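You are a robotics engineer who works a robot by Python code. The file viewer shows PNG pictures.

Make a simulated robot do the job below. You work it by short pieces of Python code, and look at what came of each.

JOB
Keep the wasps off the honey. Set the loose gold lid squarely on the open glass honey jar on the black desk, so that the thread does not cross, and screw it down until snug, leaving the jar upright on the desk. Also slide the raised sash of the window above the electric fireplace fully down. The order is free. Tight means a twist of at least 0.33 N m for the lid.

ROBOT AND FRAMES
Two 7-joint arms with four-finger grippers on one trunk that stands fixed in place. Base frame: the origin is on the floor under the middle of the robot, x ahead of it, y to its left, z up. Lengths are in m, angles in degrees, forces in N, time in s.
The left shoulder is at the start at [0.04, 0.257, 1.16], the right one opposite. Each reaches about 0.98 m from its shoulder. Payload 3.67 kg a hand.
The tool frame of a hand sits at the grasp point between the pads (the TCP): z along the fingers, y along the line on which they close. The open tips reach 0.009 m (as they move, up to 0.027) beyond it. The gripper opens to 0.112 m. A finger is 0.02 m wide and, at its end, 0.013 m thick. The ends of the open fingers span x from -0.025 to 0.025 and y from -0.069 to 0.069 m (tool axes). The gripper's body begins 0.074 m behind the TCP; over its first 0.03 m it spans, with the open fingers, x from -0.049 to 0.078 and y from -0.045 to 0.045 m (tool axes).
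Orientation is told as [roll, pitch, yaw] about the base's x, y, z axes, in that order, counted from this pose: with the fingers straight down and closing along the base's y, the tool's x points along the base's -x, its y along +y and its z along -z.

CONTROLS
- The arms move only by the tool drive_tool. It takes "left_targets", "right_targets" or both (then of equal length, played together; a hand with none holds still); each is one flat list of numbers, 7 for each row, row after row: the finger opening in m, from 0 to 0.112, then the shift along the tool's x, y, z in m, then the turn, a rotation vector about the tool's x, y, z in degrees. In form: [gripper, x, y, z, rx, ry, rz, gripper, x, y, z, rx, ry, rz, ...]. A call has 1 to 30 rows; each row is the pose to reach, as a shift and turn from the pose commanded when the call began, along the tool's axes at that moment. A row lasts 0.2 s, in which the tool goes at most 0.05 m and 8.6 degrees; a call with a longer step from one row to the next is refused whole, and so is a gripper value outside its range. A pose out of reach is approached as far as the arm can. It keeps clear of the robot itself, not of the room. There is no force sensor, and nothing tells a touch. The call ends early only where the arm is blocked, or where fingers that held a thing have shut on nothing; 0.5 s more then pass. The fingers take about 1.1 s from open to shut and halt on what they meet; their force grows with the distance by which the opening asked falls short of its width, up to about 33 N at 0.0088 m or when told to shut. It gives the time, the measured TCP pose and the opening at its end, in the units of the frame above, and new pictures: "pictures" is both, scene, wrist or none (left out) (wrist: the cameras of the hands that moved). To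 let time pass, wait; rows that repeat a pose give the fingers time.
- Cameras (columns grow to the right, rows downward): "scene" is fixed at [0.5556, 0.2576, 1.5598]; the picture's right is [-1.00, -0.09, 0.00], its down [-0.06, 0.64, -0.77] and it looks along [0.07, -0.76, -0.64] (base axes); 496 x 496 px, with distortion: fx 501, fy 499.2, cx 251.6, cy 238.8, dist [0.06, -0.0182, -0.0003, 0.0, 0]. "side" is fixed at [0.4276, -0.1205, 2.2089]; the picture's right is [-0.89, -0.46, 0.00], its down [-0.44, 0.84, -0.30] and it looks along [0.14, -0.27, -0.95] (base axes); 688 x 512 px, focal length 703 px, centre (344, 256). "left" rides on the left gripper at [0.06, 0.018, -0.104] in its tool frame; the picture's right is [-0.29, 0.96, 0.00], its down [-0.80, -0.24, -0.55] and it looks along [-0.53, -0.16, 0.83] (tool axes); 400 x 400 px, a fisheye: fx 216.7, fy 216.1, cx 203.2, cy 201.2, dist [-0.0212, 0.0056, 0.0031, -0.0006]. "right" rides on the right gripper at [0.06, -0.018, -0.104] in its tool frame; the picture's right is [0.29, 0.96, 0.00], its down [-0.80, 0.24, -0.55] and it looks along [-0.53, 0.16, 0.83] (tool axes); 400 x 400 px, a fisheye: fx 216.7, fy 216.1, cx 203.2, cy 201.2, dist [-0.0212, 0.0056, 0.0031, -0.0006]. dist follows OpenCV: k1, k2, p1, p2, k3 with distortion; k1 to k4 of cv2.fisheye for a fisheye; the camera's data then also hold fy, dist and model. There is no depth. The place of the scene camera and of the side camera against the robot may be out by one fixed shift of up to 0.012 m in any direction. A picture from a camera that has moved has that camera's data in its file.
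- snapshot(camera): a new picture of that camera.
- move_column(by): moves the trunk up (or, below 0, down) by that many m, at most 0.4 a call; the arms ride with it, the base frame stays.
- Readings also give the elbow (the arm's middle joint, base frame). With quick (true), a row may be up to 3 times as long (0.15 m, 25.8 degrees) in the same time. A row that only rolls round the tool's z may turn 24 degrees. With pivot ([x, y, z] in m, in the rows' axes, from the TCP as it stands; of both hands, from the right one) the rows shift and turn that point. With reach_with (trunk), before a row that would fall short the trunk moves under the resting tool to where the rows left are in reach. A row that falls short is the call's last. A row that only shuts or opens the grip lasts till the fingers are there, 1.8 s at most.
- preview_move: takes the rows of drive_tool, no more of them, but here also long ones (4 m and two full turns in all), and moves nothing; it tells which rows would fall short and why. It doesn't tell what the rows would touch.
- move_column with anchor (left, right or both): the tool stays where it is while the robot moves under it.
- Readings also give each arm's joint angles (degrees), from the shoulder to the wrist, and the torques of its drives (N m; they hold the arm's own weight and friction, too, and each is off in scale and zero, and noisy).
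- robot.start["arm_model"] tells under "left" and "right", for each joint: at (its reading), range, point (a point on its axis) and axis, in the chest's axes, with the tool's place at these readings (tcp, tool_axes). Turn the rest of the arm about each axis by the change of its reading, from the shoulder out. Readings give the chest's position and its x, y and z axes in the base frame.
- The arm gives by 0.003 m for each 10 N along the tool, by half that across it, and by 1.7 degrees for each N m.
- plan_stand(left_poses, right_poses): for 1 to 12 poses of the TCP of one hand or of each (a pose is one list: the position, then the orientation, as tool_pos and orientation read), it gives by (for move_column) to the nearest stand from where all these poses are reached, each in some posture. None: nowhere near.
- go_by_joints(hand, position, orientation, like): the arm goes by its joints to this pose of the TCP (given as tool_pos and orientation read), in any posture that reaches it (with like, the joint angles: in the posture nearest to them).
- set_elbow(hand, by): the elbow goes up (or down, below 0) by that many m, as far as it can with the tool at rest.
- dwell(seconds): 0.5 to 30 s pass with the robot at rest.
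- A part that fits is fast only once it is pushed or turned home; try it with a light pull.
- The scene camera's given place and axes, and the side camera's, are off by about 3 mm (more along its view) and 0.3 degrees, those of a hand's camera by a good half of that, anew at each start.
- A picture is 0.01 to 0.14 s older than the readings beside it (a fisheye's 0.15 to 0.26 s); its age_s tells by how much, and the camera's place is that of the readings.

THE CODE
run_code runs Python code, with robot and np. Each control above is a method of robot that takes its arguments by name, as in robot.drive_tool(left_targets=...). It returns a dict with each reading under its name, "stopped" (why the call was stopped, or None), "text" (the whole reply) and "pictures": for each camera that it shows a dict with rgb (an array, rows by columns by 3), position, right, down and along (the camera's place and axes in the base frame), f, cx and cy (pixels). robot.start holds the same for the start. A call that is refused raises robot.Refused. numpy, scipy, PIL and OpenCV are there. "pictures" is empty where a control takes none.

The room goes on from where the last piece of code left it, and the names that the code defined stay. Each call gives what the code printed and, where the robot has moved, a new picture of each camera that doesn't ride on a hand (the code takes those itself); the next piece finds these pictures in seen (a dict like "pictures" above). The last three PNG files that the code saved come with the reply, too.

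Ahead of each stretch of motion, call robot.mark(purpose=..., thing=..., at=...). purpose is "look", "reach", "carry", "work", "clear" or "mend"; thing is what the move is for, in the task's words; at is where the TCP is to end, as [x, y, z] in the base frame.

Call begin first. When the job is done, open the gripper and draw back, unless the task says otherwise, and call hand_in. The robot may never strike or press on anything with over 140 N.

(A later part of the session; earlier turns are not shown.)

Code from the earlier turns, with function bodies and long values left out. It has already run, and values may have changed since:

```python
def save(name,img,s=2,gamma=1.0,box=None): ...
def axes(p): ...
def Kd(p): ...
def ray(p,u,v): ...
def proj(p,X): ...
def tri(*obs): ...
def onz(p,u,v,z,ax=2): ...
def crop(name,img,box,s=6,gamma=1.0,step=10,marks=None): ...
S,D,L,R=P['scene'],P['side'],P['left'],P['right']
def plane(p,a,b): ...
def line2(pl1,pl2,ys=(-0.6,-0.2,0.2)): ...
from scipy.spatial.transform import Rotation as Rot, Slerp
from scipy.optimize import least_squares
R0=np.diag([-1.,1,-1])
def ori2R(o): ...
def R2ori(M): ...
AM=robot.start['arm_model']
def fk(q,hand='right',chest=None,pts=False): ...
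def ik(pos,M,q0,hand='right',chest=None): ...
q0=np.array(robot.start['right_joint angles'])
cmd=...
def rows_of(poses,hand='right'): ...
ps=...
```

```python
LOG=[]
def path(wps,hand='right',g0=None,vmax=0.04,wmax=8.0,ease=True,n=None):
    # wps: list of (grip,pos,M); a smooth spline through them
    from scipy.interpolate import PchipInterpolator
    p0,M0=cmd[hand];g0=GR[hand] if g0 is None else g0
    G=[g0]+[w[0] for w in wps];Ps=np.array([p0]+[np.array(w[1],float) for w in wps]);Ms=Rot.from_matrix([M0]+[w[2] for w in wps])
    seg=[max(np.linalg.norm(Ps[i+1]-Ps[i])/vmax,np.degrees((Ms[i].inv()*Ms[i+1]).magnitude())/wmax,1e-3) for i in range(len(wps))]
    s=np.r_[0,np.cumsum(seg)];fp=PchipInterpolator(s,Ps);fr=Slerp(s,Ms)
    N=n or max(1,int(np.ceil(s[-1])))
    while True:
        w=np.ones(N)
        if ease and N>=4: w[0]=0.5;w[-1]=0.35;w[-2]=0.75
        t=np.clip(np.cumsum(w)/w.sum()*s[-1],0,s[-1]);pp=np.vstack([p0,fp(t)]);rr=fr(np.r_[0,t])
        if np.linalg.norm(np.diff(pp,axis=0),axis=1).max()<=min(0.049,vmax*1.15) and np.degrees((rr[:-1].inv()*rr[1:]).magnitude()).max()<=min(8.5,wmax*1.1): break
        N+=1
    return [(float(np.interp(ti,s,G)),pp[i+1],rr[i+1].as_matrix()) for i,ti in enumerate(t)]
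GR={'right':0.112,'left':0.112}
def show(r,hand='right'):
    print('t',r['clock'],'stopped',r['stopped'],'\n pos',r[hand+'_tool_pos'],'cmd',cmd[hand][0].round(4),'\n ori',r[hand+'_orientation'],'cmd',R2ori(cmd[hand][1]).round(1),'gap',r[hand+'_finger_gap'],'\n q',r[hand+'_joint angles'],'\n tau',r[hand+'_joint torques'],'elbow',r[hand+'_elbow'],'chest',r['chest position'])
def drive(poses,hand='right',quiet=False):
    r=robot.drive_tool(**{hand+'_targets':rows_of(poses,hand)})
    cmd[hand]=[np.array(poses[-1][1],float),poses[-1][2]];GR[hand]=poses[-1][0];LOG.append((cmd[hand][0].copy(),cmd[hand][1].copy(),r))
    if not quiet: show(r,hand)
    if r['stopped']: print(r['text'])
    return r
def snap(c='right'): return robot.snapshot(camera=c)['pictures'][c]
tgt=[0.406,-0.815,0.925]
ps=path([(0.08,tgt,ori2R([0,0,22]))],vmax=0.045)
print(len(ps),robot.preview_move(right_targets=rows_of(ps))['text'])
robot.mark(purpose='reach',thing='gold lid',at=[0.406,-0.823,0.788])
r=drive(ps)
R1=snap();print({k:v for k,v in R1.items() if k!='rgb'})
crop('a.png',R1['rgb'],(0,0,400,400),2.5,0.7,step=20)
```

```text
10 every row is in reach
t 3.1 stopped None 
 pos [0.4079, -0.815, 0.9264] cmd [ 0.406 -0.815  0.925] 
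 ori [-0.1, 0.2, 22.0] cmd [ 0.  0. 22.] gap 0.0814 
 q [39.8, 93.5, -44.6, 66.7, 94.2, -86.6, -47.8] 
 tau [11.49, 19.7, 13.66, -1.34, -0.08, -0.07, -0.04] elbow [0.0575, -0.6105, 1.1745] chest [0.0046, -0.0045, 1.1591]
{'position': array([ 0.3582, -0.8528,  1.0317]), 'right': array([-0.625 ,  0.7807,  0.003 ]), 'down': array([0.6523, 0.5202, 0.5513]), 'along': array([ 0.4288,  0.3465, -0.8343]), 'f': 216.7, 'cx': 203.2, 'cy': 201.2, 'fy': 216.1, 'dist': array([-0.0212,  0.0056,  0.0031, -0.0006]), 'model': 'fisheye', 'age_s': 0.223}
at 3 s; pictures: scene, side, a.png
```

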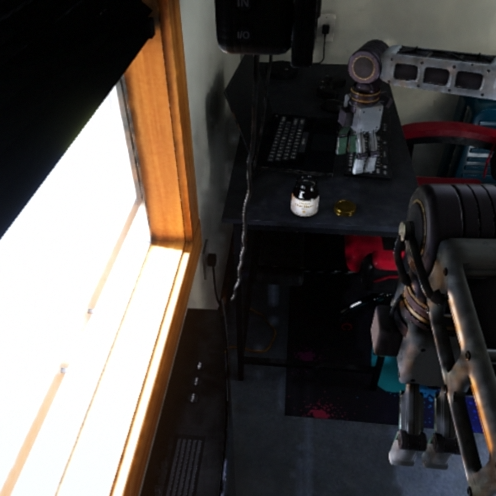

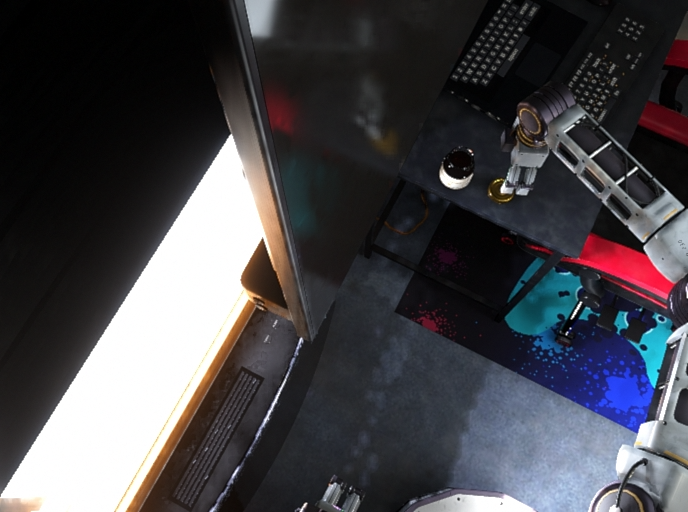

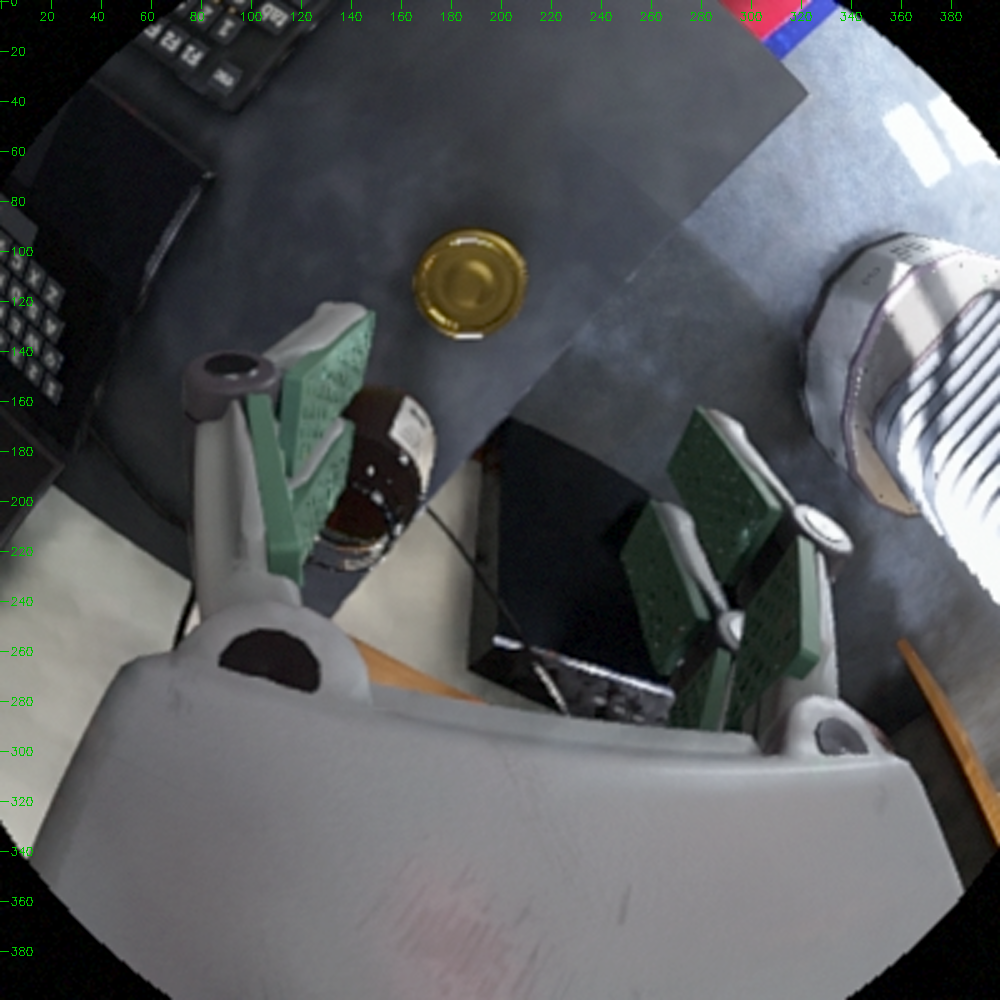

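```python
def avg(c='right',n=6):
    ps=[snap(c) for _ in range(n)];p=dict(ps[-1]);p['rgb']=np.mean([q['rgb'] for q in ps],0).round().astype(np.uint8);return p
crop('a.png',R1['rgb'],(110,80,230,240),6,0.6)
crop('b.png',R1['rgb'],(230,150,350,290),7,0.6)
crop('c.png',seen['scene']['rgb'],(280,90,410,230),7,0.6)
S1,D1=seen['scene'],seen['side']
print(tri((R1,187.5,113),(R,45.8,78.5)),tri((R1,187.5,113),(S,344.5,205.7)),tri((R1,187.5,113),(D,501.3,189.3)))
```

```text
(array([ 0.4072, -0.8373,  0.7539]), [0.001, 0.001]) (array([ 0.4063, -0.8383,  0.7683]), [0.0008, 0.0008]) (array([ 0.4054, -0.8364,  0.7542]), [0.0029, 0.0029])
at 3 s; pictures: a.png, b.png, c.png
```

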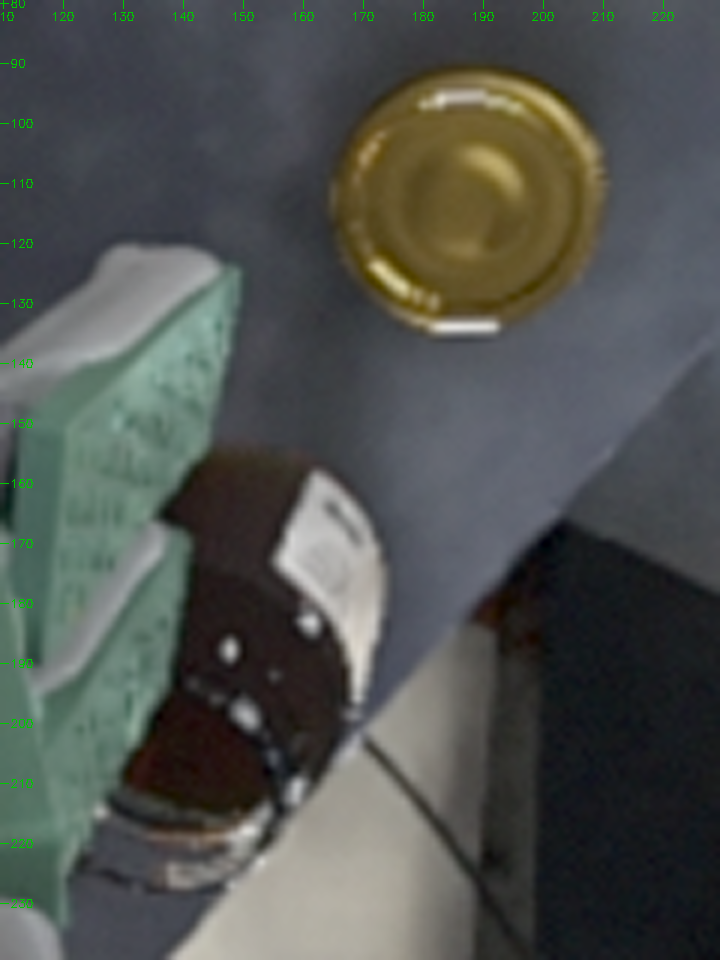

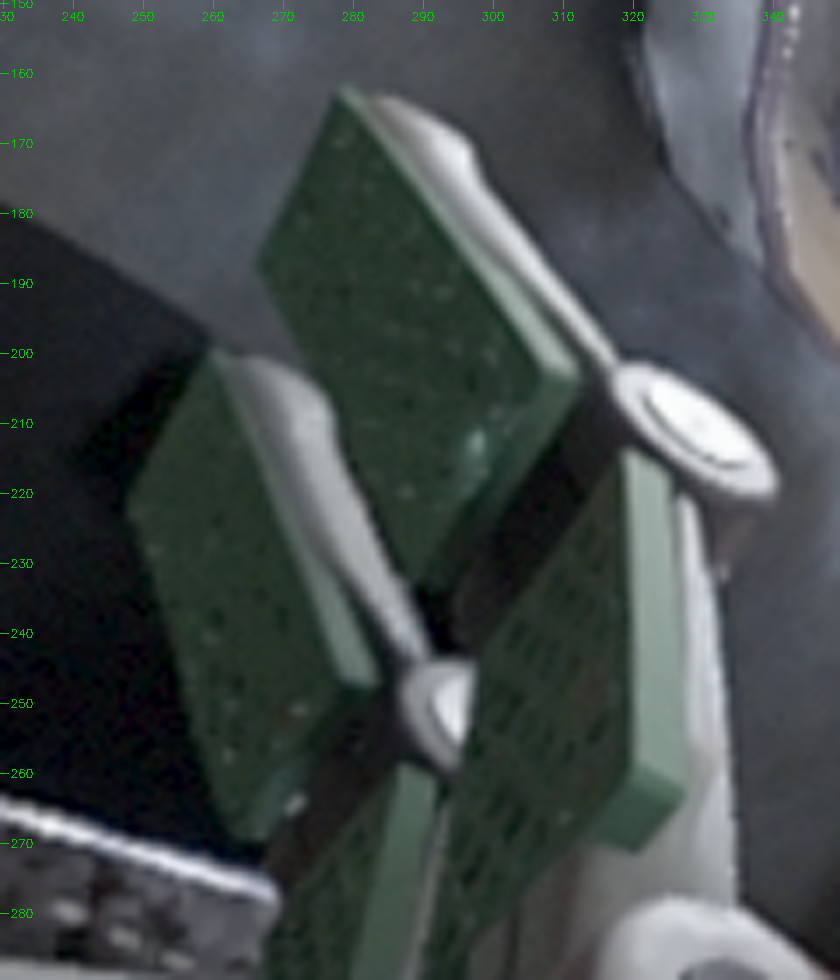

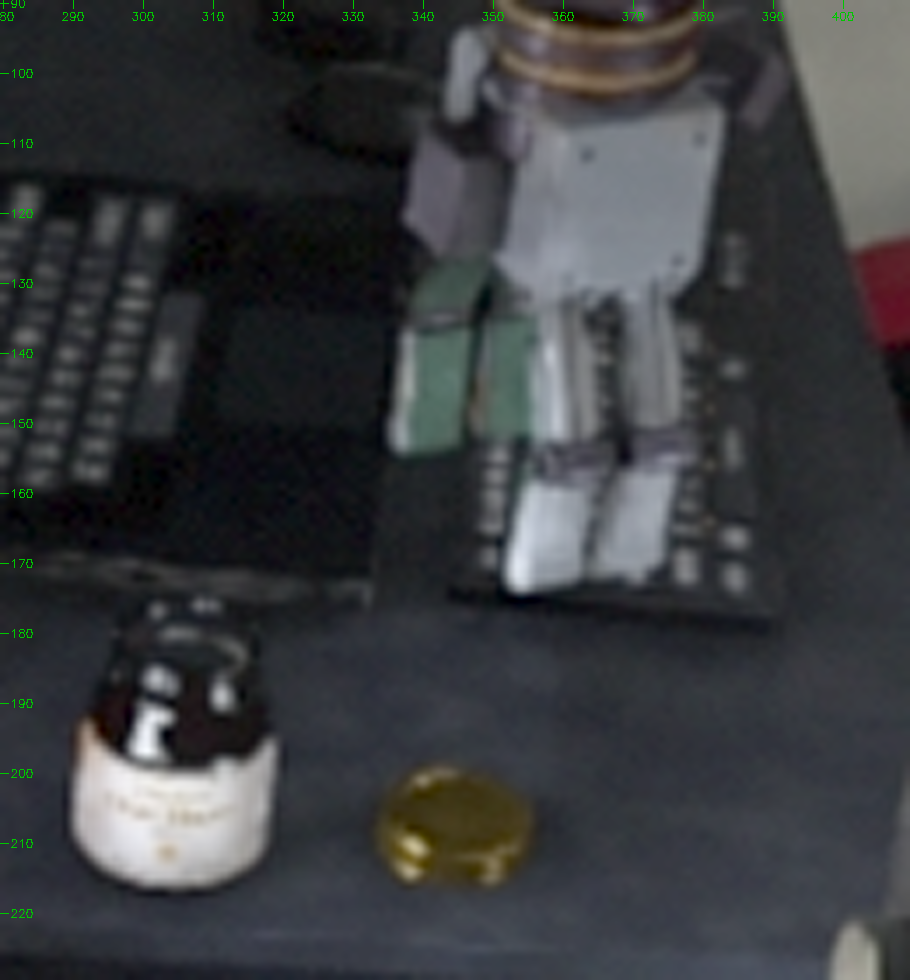

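```python
def toolcam(p,r):
    M=ori2R(r['right_orientation']);t=np.array(r['right_tool_pos']);q=dict(p)
    q['position']=M.T@(p['position']-t)
    for k in ('right','down','along'): q[k]=M.T@p[k]
    return q
r1=LOG[-1][2]
T1=toolcam(R1,r1);T0=toolcam(R,robot.start)
for T in (T0,T1): print(T['position'],axes(T).round(4).tolist())
for (u,v,x) in [(278,162.5,.025),(266,187,.005),(259.5,199.5,-.005),(247.5,222,-.025),(307,203.5,.025),(278,247.5,-.005),(262,269,-.025)]:
    print('+y',onz(T1,u,v,x,0),onz(T1,u,v,0.0407,1))
for (u,v,x) in [(149.5,124,.025),(141.3,169,-.005),(120.5,151,.025)]:
    print('-y',onz(T1,u,v,x,0),onz(T1,u,v,-0.0407,1))
M=ori2R(r1['right_orientation']);t=np.array(r1['right_tool_pos'])
tips=np.array([[x,y,0.02] for x in (.025,.005,-.005,-.025) for y in (-.0407,.0407)])@M.T+t
crop('a.png',S1['rgb'],(320,110,400,190),11,0.6,marks=proj(S1,tips))
crop('b.png',D1['rgb'],(480,135,560,215),11,0.6,marks=proj(D1,tips))
print(proj(S1,tips).round(1),proj(D1,tips).round(1))
```

```text
[ 0.06127059 -0.01690696 -0.1056    ] [[0.2894, 0.9573, -0.0004], [-0.7978, 0.241, -0.5528], [-0.529, 0.1602, 0.8334]]
[ 0.06060837 -0.01661299 -0.10506024] [[0.287, 0.958, -0.0037], [-0.7977, 0.237, -0.5545], [-0.5303, 0.1621, 0.8322]]
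+y [0.025  0.0439 0.0163] [0.0269 0.0407 0.0098]
+y [0.005  0.045  0.0187] [0.0089 0.0407 0.01  ]
+y [-0.005   0.0443  0.0175] [-0.0012  0.0407  0.0103]
+y [-0.025   0.0434  0.0162] [-0.0211  0.0407  0.0107]
+y [ 0.025   0.0442 -0.0298] [ 0.027   0.0407 -0.0341]
+y [-0.005   0.0448 -0.0289] [-0.0007  0.0407 -0.0339]
+y [-0.025   0.0455 -0.0276] [-0.0183  0.0407 -0.0337]
-y [ 0.025  -0.0383  0.0187] [ 0.0211 -0.0407  0.0323]
-y [-0.005  -0.0378  0.0175] [-0.014  -0.0407  0.0344]
-y [ 0.025  -0.0397 -0.0279] [ 0.0235 -0.0407 -0.0246]
[[353.6 156. ]
 [368.5 172.8]
 [346.3 157.3]
 [360.9 174.2]
 [342.6 157.9]
 [357.  174.9]
 [335.2 159.1]
 [349.3 176.3]] [[523.8 149.5]
 [523.  186.1]
 [513.9 148.7]
 [513.  185.3]
 [509.  148.3]
 [508.  184.8]
 [499.2 147.5]
 [498.  184. ]]
at 3 s; pictures: a.png, b.png
```

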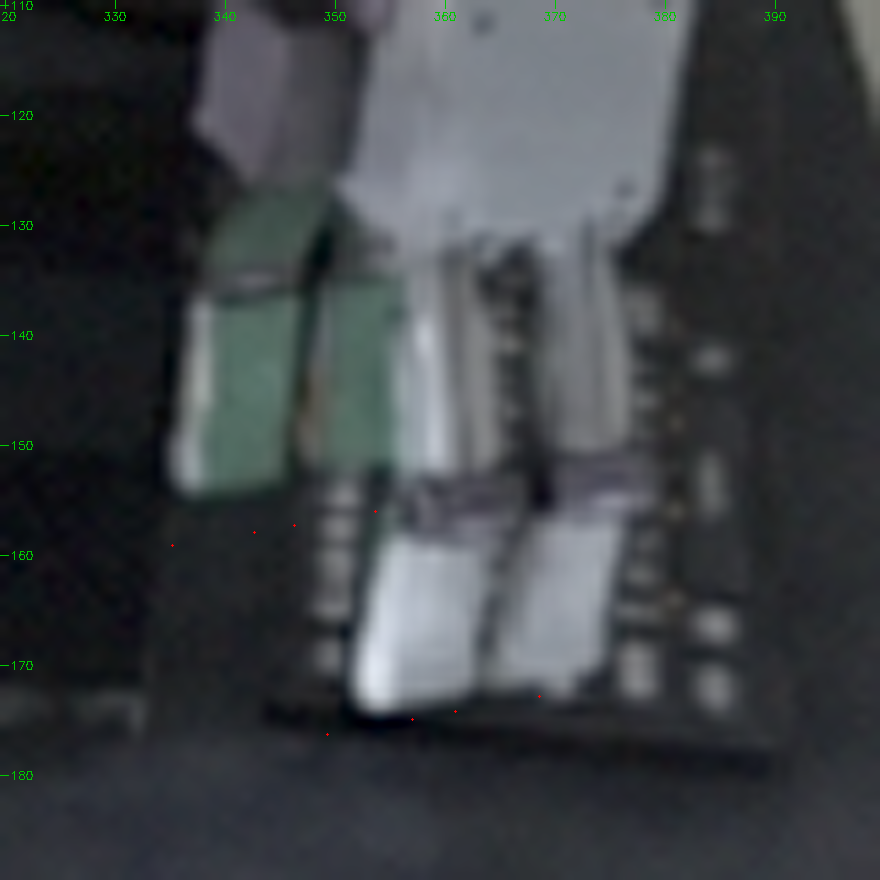

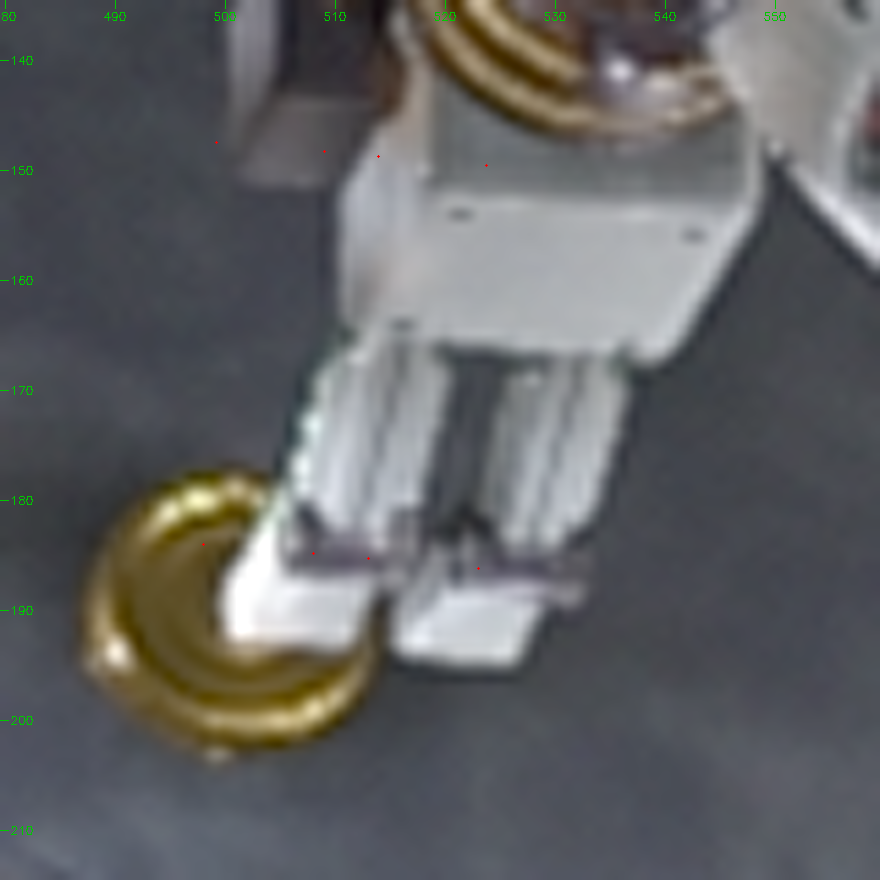

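```python
crop('a.png',R['rgb'],(50,110,140,230),8,0.6)
crop('b.png',R['rgb'],(255,165,375,300),7,0.6)
R1a=avg()
crop('c.png',R1a['rgb'],(100,80,220,240),6,0.6)
```

```text
at 3 s; pictures: a.png, b.png, c.png
```

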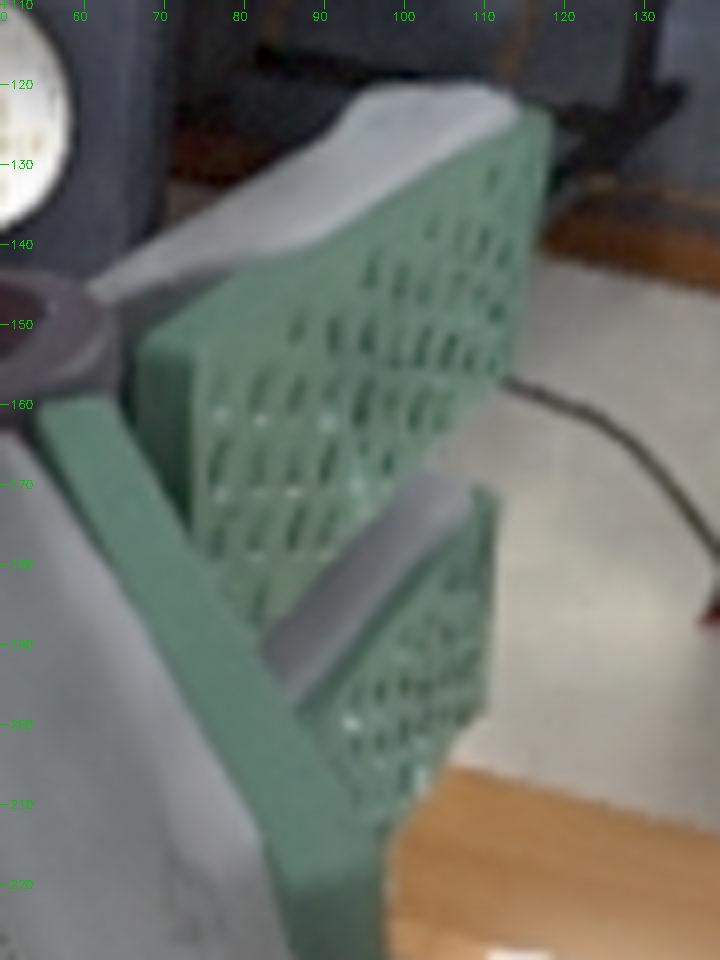

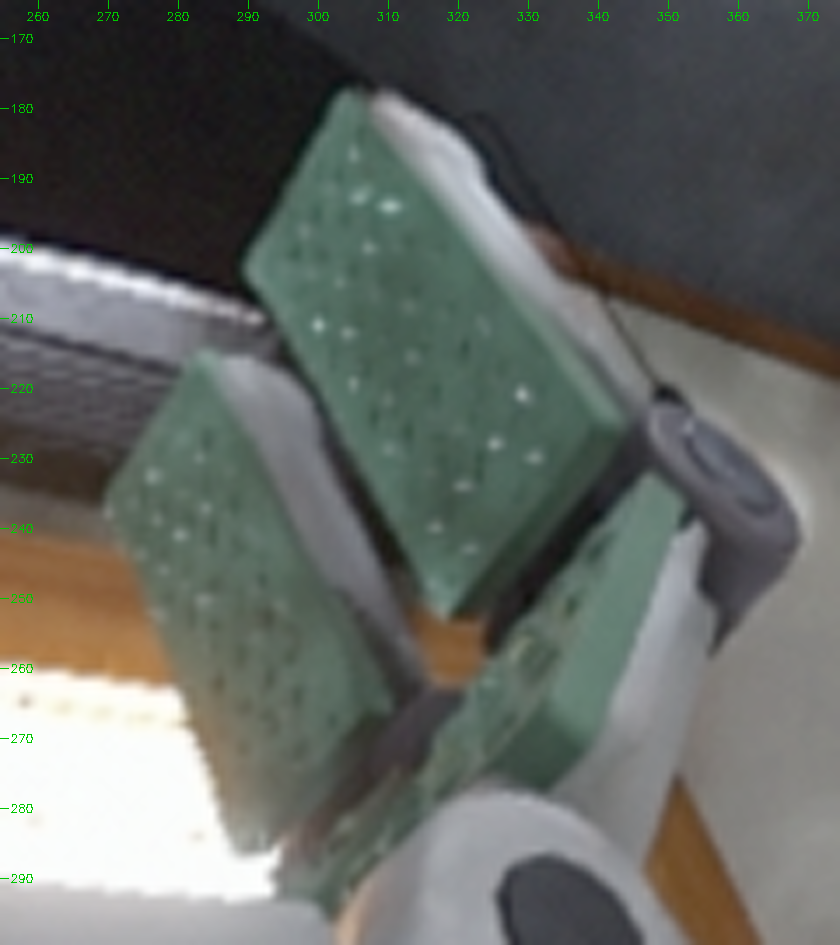

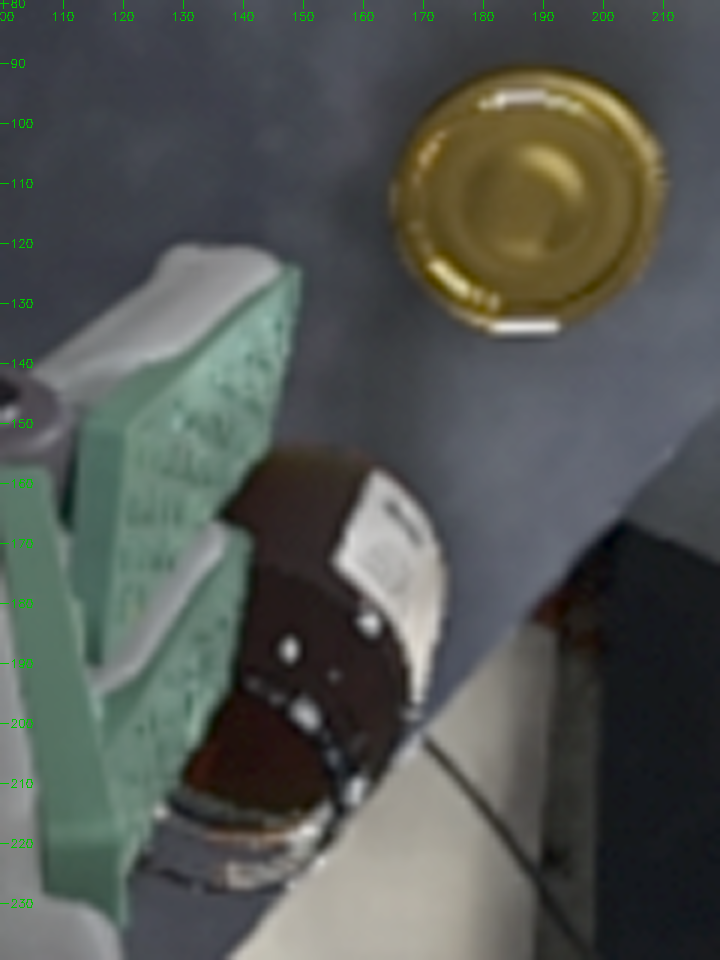

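```python
U,_,Vt=np.linalg.svd((axes(T0)+axes(T1))/2);A0=U@Vt;C0=(T0['position']+T1['position'])/2
obs=[(0,.025,1,0,303.3,177.3),(0,.005,1,0,289,202.5),(0,-.005,1,0,282.8,214.8),(0,-.025,1,0,269,236.5),(0,.025,1,1,339.5,225.5),(0,.005,1,1,317.5,253),
     (0,.025,-1,0,118.6,124),(0,.005,-1,0,113.8,155.5),(0,-.005,-1,0,111.8,171),(0,-.025,-1,0,110.5,198.5),(0,.025,-1,1,74,153.5),
     (1,.025,1,0,278,162.3),(1,.005,1,0,266,187),(1,-.005,1,0,259.5,199.5),(1,-.025,1,0,247.5,222),(1,.025,1,1,307,203.5),(1,-.005,1,1,278,247.5),
     (1,.025,-1,0,149.7,124),(1,.005,-1,0,144.5,153.5),(1,-.005,-1,0,141.3,168.5),(1,-.025,-1,0,138.5,194),(1,.025,-1,1,120.5,151)]
def mk(x):
    q=dict(R1);q['position']=C0+x[:3];A=A0@Rot.from_rotvec(x[3:6]).as_matrix().T;q['right'],q['down'],q['along']=A;return q
def f(x):
    q=mk(x);e=[]
    for k,X,s,b,u,v in obs:
        e+=list(proj(q,[X,s*(x[8+k]+b*x[11]),x[6+k]-b*x[10]])[0]-[u,v])
    return np.r_[np.array(e)/0.5,x[:3]/0.002,x[3:6]/0.0035,(x[6]-0.009)/0.0007,(x[8]-0.056)/0.0005,(x[9]-0.0405)/0.0005,x[11]/0.001]
s=least_squares(f,np.r_[np.zeros(6),0.009,0.018,0.056,0.0405,0.046,0],x_scale=0.001);print(s.x.round(4),np.abs(s.fun[:44]).mean()*.5)
print(np.sqrt(np.diag(np.linalg.inv(s.jac.T@s.jac))).round(4))
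TC=mk(s.x);print(TC['position'])
def toolpose(p):
    M=axes(p).T@A0;U,_,Vt=np.linalg.svd(M);M=U@Vt;return p['position']-M@C0,M
def fix(p):
    t,M=toolpose(p);q=dict(p);q['position']=t+M@TC['position']
    for k in ('right','down','along'): q[k]=M@TC[k]
    return q
print(toolpose(R1))
print(tri((fix(R1),186.8,113.2),(fix(R),45.8,78.5)),tri((fix(R1),186.8,113.2),(S,342,209.8)))
print('desk corner',tri((fix(R1),322.5,37),(D1,581,257)))
```

```text
[-0.0003 -0.0023  0.0032  0.0046 -0.0026 -0.002   0.0086  0.02    0.0563
  0.0408  0.0455  0.0013] 0.44470257054715456
[0.0003 0.0003 0.0008 0.0022 0.0028 0.0015 0.0007 0.0007 0.0002 0.0002
 0.0004 0.0002]
[ 0.06060876 -0.01902481 -0.10213106]
(array([ 0.40817587, -0.81459666,  0.92619233]), array([[-9.27630205e-01, -3.73489525e-01, -2.78887832e-03],
       [-3.73488242e-01,  9.27634388e-01, -9.87069805e-04],
       [ 2.95571967e-03,  1.25977497e-04, -9.99995624e-01]]))
(array([ 0.4095, -0.8407,  0.7534]), [0.0012, 0.0012]) (array([ 0.4113, -0.8408,  0.7526]), [0.0004, 0.0004])
desk corner (array([ 0.1862, -0.7767,  0.7294]), [0.0056, 0.0056])
at 3 s; pictures: none, as the robot has not moved
```

```python
r=drive(path([(0.076,[0.4085,-0.8405,0.815],ori2R([0,0,22]))],vmax=0.03))
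r2=r;R2=avg();print(toolpose(R2))
crop('a.png',R2['rgb'],(0,0,400,400),2.5,0.7,step=20)
crop('b.png',R2['rgb'],(130,90,290,230),6,0.6)
```

```text
t 4.7 stopped None 
 pos [0.4094, -0.8398, 0.8173] cmd [ 0.4085 -0.8405  0.815 ] 
 ori [0.0, 0.2, 22.0] cmd [ 0.  0. 22.] gap 0.0778 
 q [35.4, 84.5, -47.1, 54.9, 92.9, -77.9, -53.8] 
 tau [11.68, 21.72, 11.9, -1.35, -0.16, 0.12, 0.04] elbow [0.0891, -0.6028, 1.1259] chest [0.0047, -0.0045, 1.1591]
(array([ 0.41112087, -0.84040243,  0.81725319]), array([[-9.26794200e-01, -3.75553750e-01, -3.44833351e-03],
       [-3.75552046e-01,  9.26800588e-01, -1.15379211e-03],
       [ 3.62922847e-03,  2.25700867e-04, -9.99993389e-01]]))
at 5 s; pictures: scene, side, a.png, b.png
```

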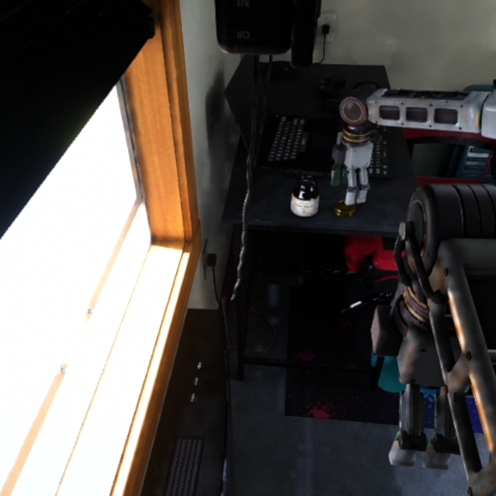

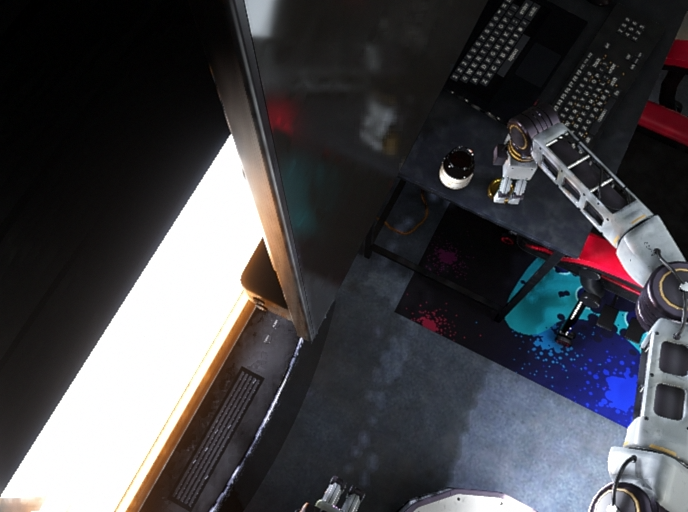

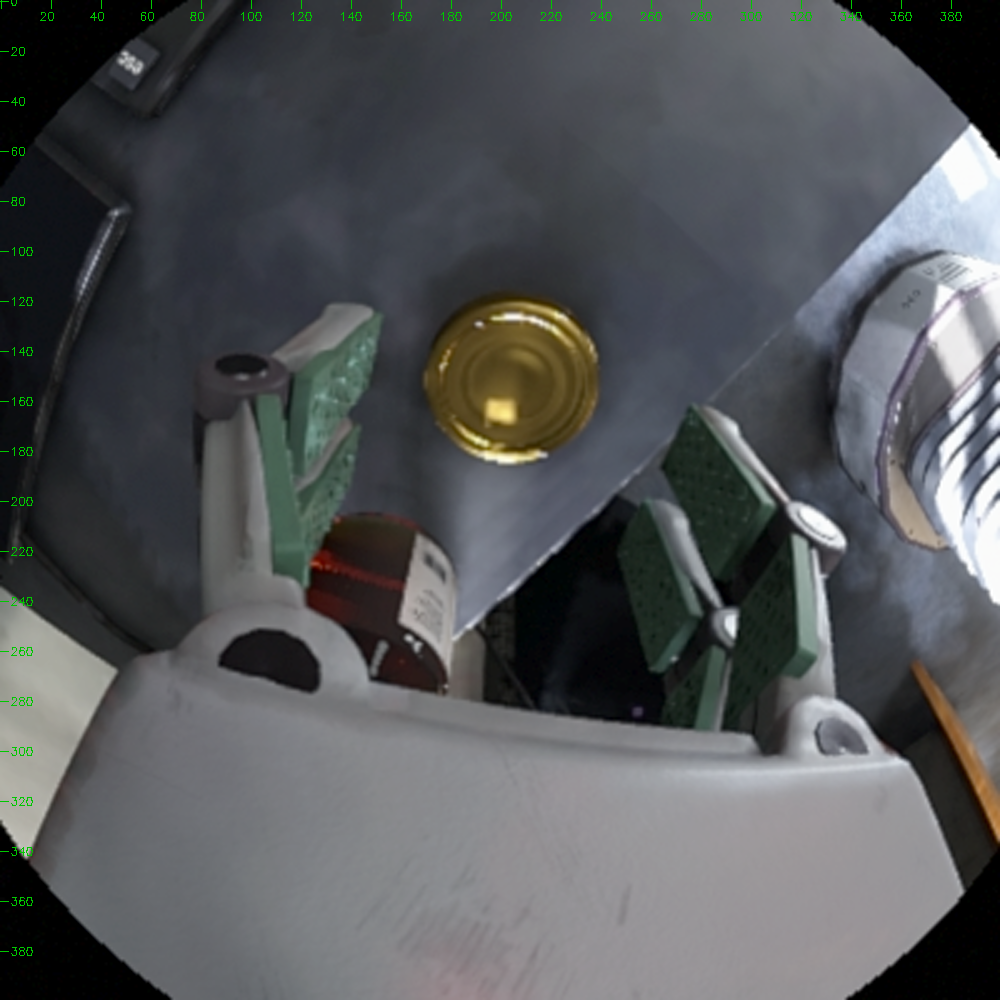

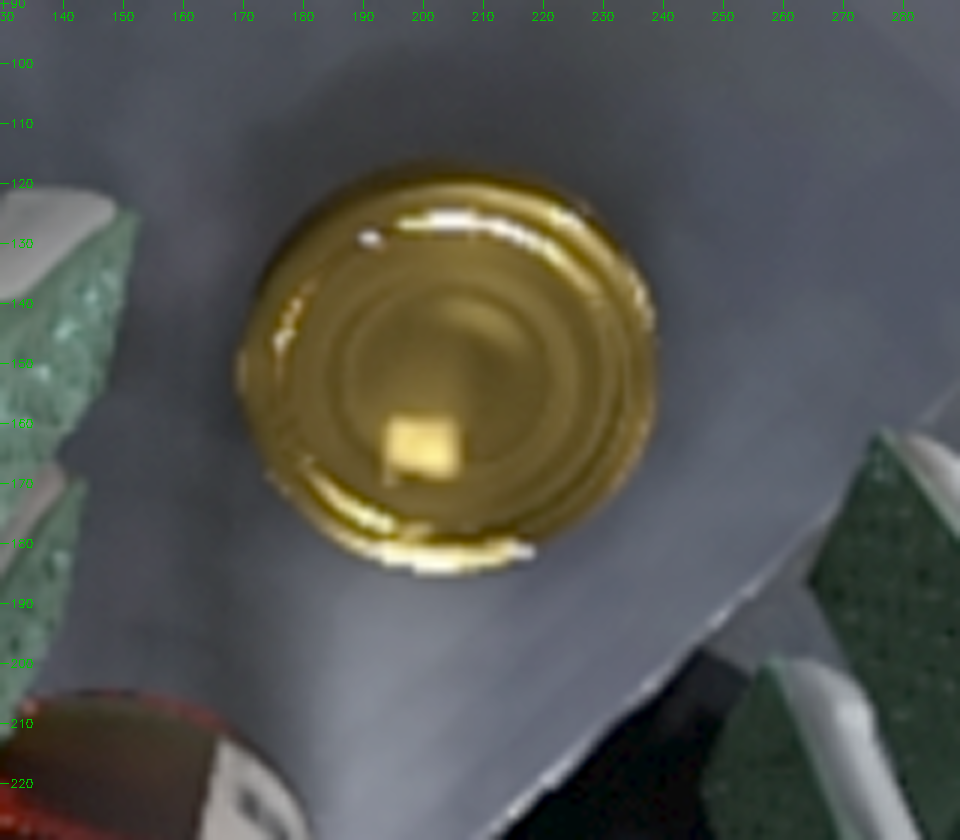

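```python
def gold_contour(p,c,rad,thr=0.0):
    im=p['rgb'].astype(np.float32);g=(im[...,0]+im[...,1])/2-im[...,2]
    from scipy.ndimage import map_coordinates
    out=[]
    for a in np.linspace(0,2*np.pi,48,endpoint=False):
        t=np.linspace(rad*0.4,rad*1.5,200);u=c[0]+t*np.cos(a);v=c[1]+t*np.sin(a);val=map_coordinates(g,[v,u],order=1)
        bg=np.median(val[-30:]);idx=np.where(val>bg+20)[0]
        if len(idx): 
            i=idx[-1];k=int(2.5/(t[1]-t[0]));pk=val[max(0,i-k):i+1].max();i=np.where(val>(bg+pk)/2)[0][-1];out.append((u[i],v[i]))
    return np.array(out)
def circ(c,rad,z,n=90):
    a=np.linspace(0,2*np.pi,n,endpoint=False);return np.c_[c[0]+rad*np.cos(a),c[1]+rad*np.sin(a),np.full(n,z)]
from scipy.spatial import ConvexHull
def hulld(pts2,q):
    E=ConvexHull(pts2).equations;return (q@E[:,:2].T+E[:,2]).max(1)
views=[(fix(R),gold_contour(R,(46.5,79),11)),(fix(R1a),gold_contour(R1a,(187.5,113),22)),(fix(R2),gold_contour(R2,(204,151),34)),(S,gold_contour(S,(344.5,207.5),10)),(D,gold_contour(D,(501,190),13))]
def f(x):
    e=[]
    for i,(p,c) in enumerate(views):
        pp=proj(p,np.vstack([circ(x,x[3]-0.0005,x[2]),circ(x,x[3],x[2]-x[4])]))
        if i>=3: pp=pp+x[5+2*(i-3):7+2*(i-3)]*1000
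        e+=list(hulld(pp,c))
    return np.array(e)
s=least_squares(f,[0.41,-0.84,0.753,0.029,0.013,0.0025,-0.004,0.002,0.002],x_scale=0.001,loss='soft_l1',f_scale=0.4);print(s.x.round(4),np.abs(s.fun).mean())
LID=s.x
print('center',tri((fix(R1),186.8,113.4),(fix(R2),203.8,152.3),(fix(R),45.3,78.8)))
# desk edge
def lineX(pl1,pl2,xs=(0.35,0.45,0.55)):
    return [np.linalg.solve(np.array([pl1[0],pl2[0],[1,0,0]]),[pl1[1],pl2[1],y]).round(4) for y in xs]
print(lineX(plane(fix(R2),(387,49),(187,250)),plane(fix(R),(81,52),(70.5,135))))
x=LID;cc=np.vstack([circ(x,x[3],x[2],40),circ(x,x[3],x[2]-x[4],40)])
crop('a.png',R['rgb'],(25,55,90,105),14,0.6,marks=proj(fix(R),cc))
crop('b.png',R2['rgb'],(150,100,260,200),8,0.6,marks=proj(fix(R2),cc))
```

```text
[ 0.4105 -0.8403  0.757   0.0284  0.0128  0.0022 -0.0031  0.002   0.0038] 0.4398535795124148
center (array([ 0.41  , -0.8412,  0.7544]), [0.0009, 0.0007, 0.0011])
[array([ 0.35  , -0.7698,  0.7255]), array([ 0.45  , -0.7696,  0.7261]), array([ 0.55  , -0.7695,  0.7267])]
at 5 s; pictures: a.png, b.png
```

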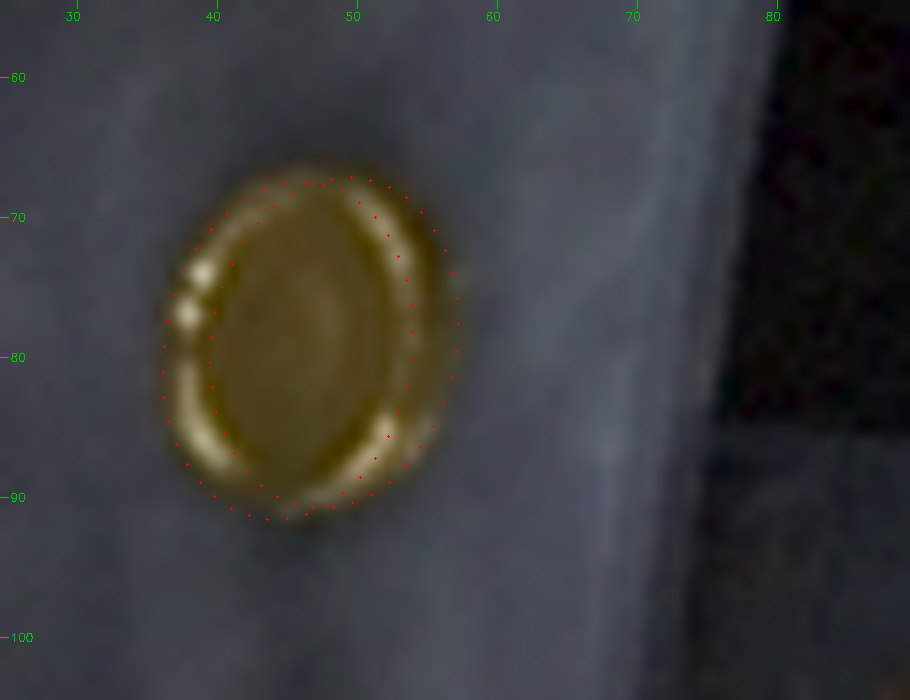

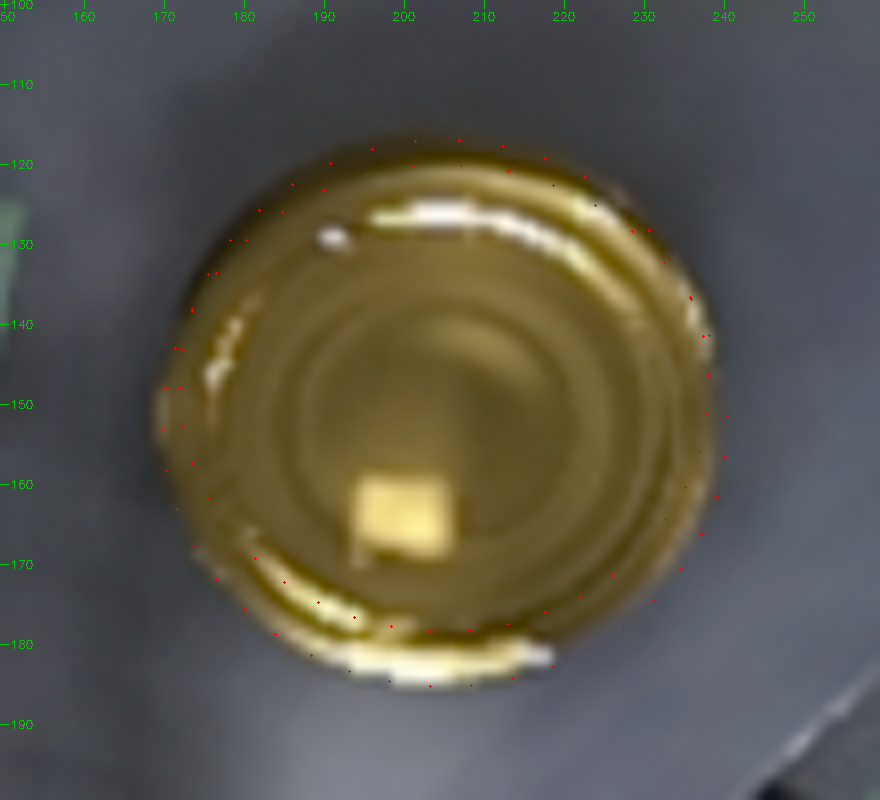

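```python
Mg=ori2R([0,-0.15,22])
ps=path([(0.068,[0.4082,-0.8407,0.768],Mg)],vmax=0.015)
ps.append((0.0,ps[-1][1],Mg))
r=drive(ps);r3=r
R3=avg();print(toolpose(R3))
crop('b.png',R3['rgb'],(110,100,310,270),5,0.6)
```

```text
t 7.5 stopped None 
 pos [0.4077, -0.8403, 0.7697] cmd [ 0.4082 -0.8407  0.768 ] 
 ori [0.0, -0.2, 22.1] cmd [ 0.  -0.2 22. ] gap 0.0585 
 q [32.5, 81.2, -47.7, 51.5, 93.6, -73.3, -55.3] 
 tau [11.63, 22.48, 10.89, -1.52, -0.19, -0.04, 0.07] elbow [0.1008, -0.5973, 1.1056] chest [0.0048, -0.0044, 1.1591]
(array([ 0.40961189, -0.83968198,  0.76972236]), array([[-9.26581869e-01, -3.76056984e-01,  5.21391735e-03],
       [-3.76063402e-01,  9.26593893e-01, -2.73260441e-04],
       [-4.72842248e-03, -2.21396167e-03, -9.99986370e-01]]))
at 8 s; pictures: scene, side, b.png
```

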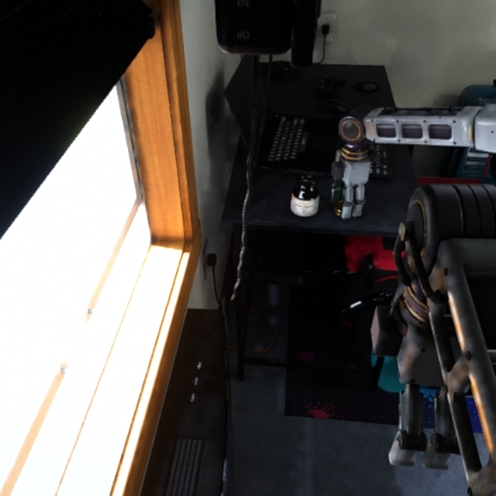

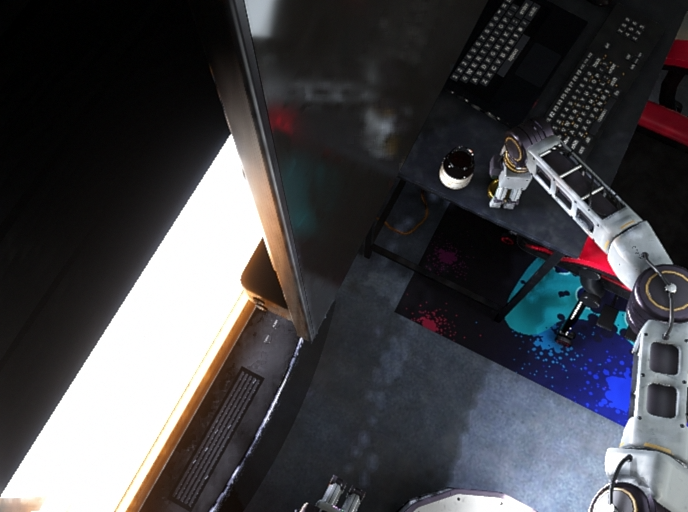

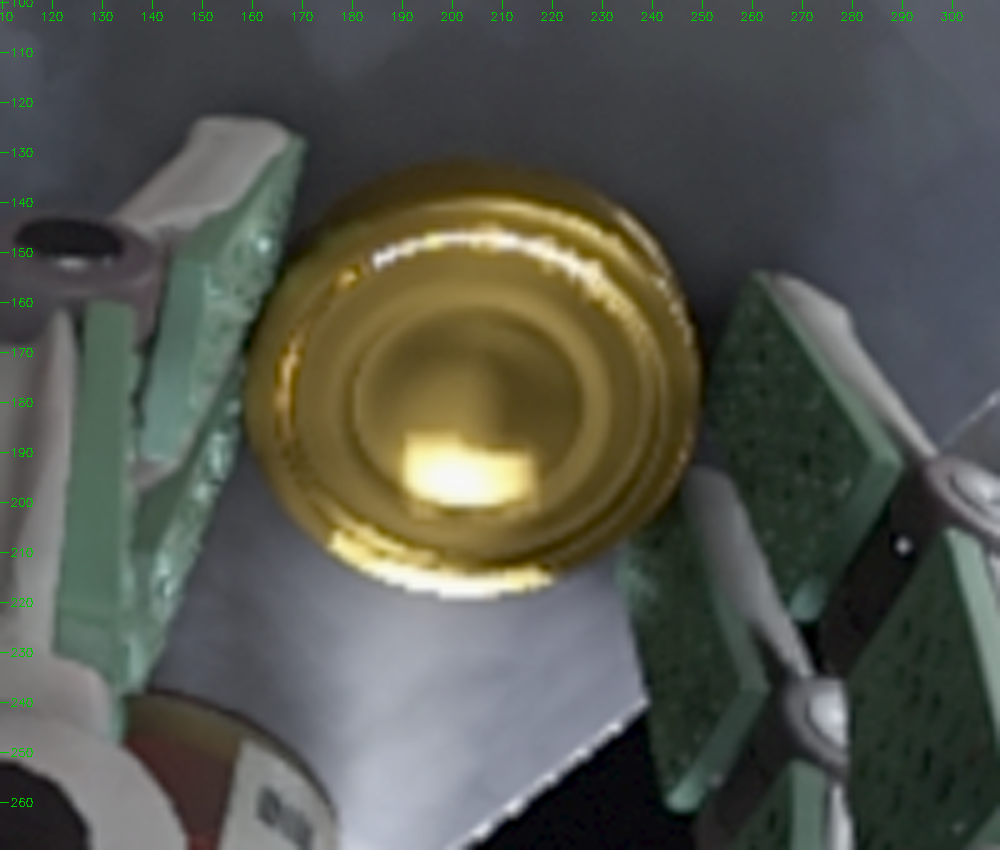

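```python
for (u,v,x) in [(170.7,127.5,.025),(260.5,153.8,.025),(283.5,192.5,.025),(258.5,237,-.005),(232.5,214,-.025),(243.5,260,-.025),(150.5,152,.025)]: print(onz(TC,u,v,x,0))
c3=gold_contour(R3,(204,176),44);
d=np.hypot(*(c3-[204,176]).T);c3=c3[(d>40)&(d<48)]
for rad in (0.0284,0.029,0.0297):
    def f3(x): return hulld(proj(TC,np.vstack([circ(x,rad-0.0007,x[2]),circ(x,rad,x[2]+x[3])])),c3)
    s=least_squares(f3,[0,0,0.014,0.013],x_scale=0.001,loss='soft_l1',f_scale=0.4);print(rad,s.x.round(4),np.abs(s.fun).mean())
# inner ring sizes
for p,(a,b,v) in ((R2,(186.3,221.3,152.3)),(R3,(180,226.3,180.5))):
    w1=ray(fix(p),a,v)[1];w2=ray(fix(p),b,v)[1]
    print([ (z,np.linalg.norm(onz(fix(p),a,v,z)-onz(fix(p),b,v,z)).round(4),((onz(fix(p),a,v,z)+onz(fix(p),b,v,z))/2).round(4)) for z in (0.75,0.755)])
print('label corner low',tri((fix(R1),162.3,158),(fix(R2),166.2,212.2),(fix(R3),158.5,248)))
print('label corner up',tri((fix(R1),155,172.7),(fix(R2),159.5,248.5),(fix(R),34,114)))
crop('a.png',R2['rgb'],(110,190,210,290),9,0.6)
crop('b.png',R3['rgb'],(110,200,210,300),9,0.6)
S3=seen['scene'];crop('c.png',S3['rgb'],(280,150,390,235),9,0.6)
```

```text
[ 0.025  -0.0288  0.0237]
[0.025  0.0295 0.0249]
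[ 0.025   0.0292 -0.0228]
[-0.005   0.0312 -0.0202]
[-0.025   0.0291  0.0247]
[-0.025   0.0314 -0.0196]
[ 0.025  -0.0311 -0.0198]
0.0284 [ 0.0001 -0.0002  0.0137  0.0116] 0.9374392676262149
0.029 [-0.0012  0.0002  0.0161  0.0119] 0.9371512636388655
0.0297 [-0.0027  0.0007  0.0191  0.0122] 0.9368316637984228
[(0.75, np.float64(0.0291), array([ 0.4116, -0.8407,  0.75  ])), (0.755, np.float64(0.0282), array([ 0.4102, -0.8419,  0.755 ]))]
[(0.75, np.float64(0.0296), array([ 0.4117, -0.8394,  0.75  ])), (0.755, np.float64(0.0284), array([ 0.4096, -0.8411,  0.755 ]))]
label corner low (array([ 0.4822, -0.8299,  0.7513]), [0.0003, 0.001, 0.0007])
label corner up (array([ 0.4813, -0.8302,  0.8006]), [0.0004, 0.0003, 0.0002])
at 8 s; pictures: a.png, b.png, c.png
```

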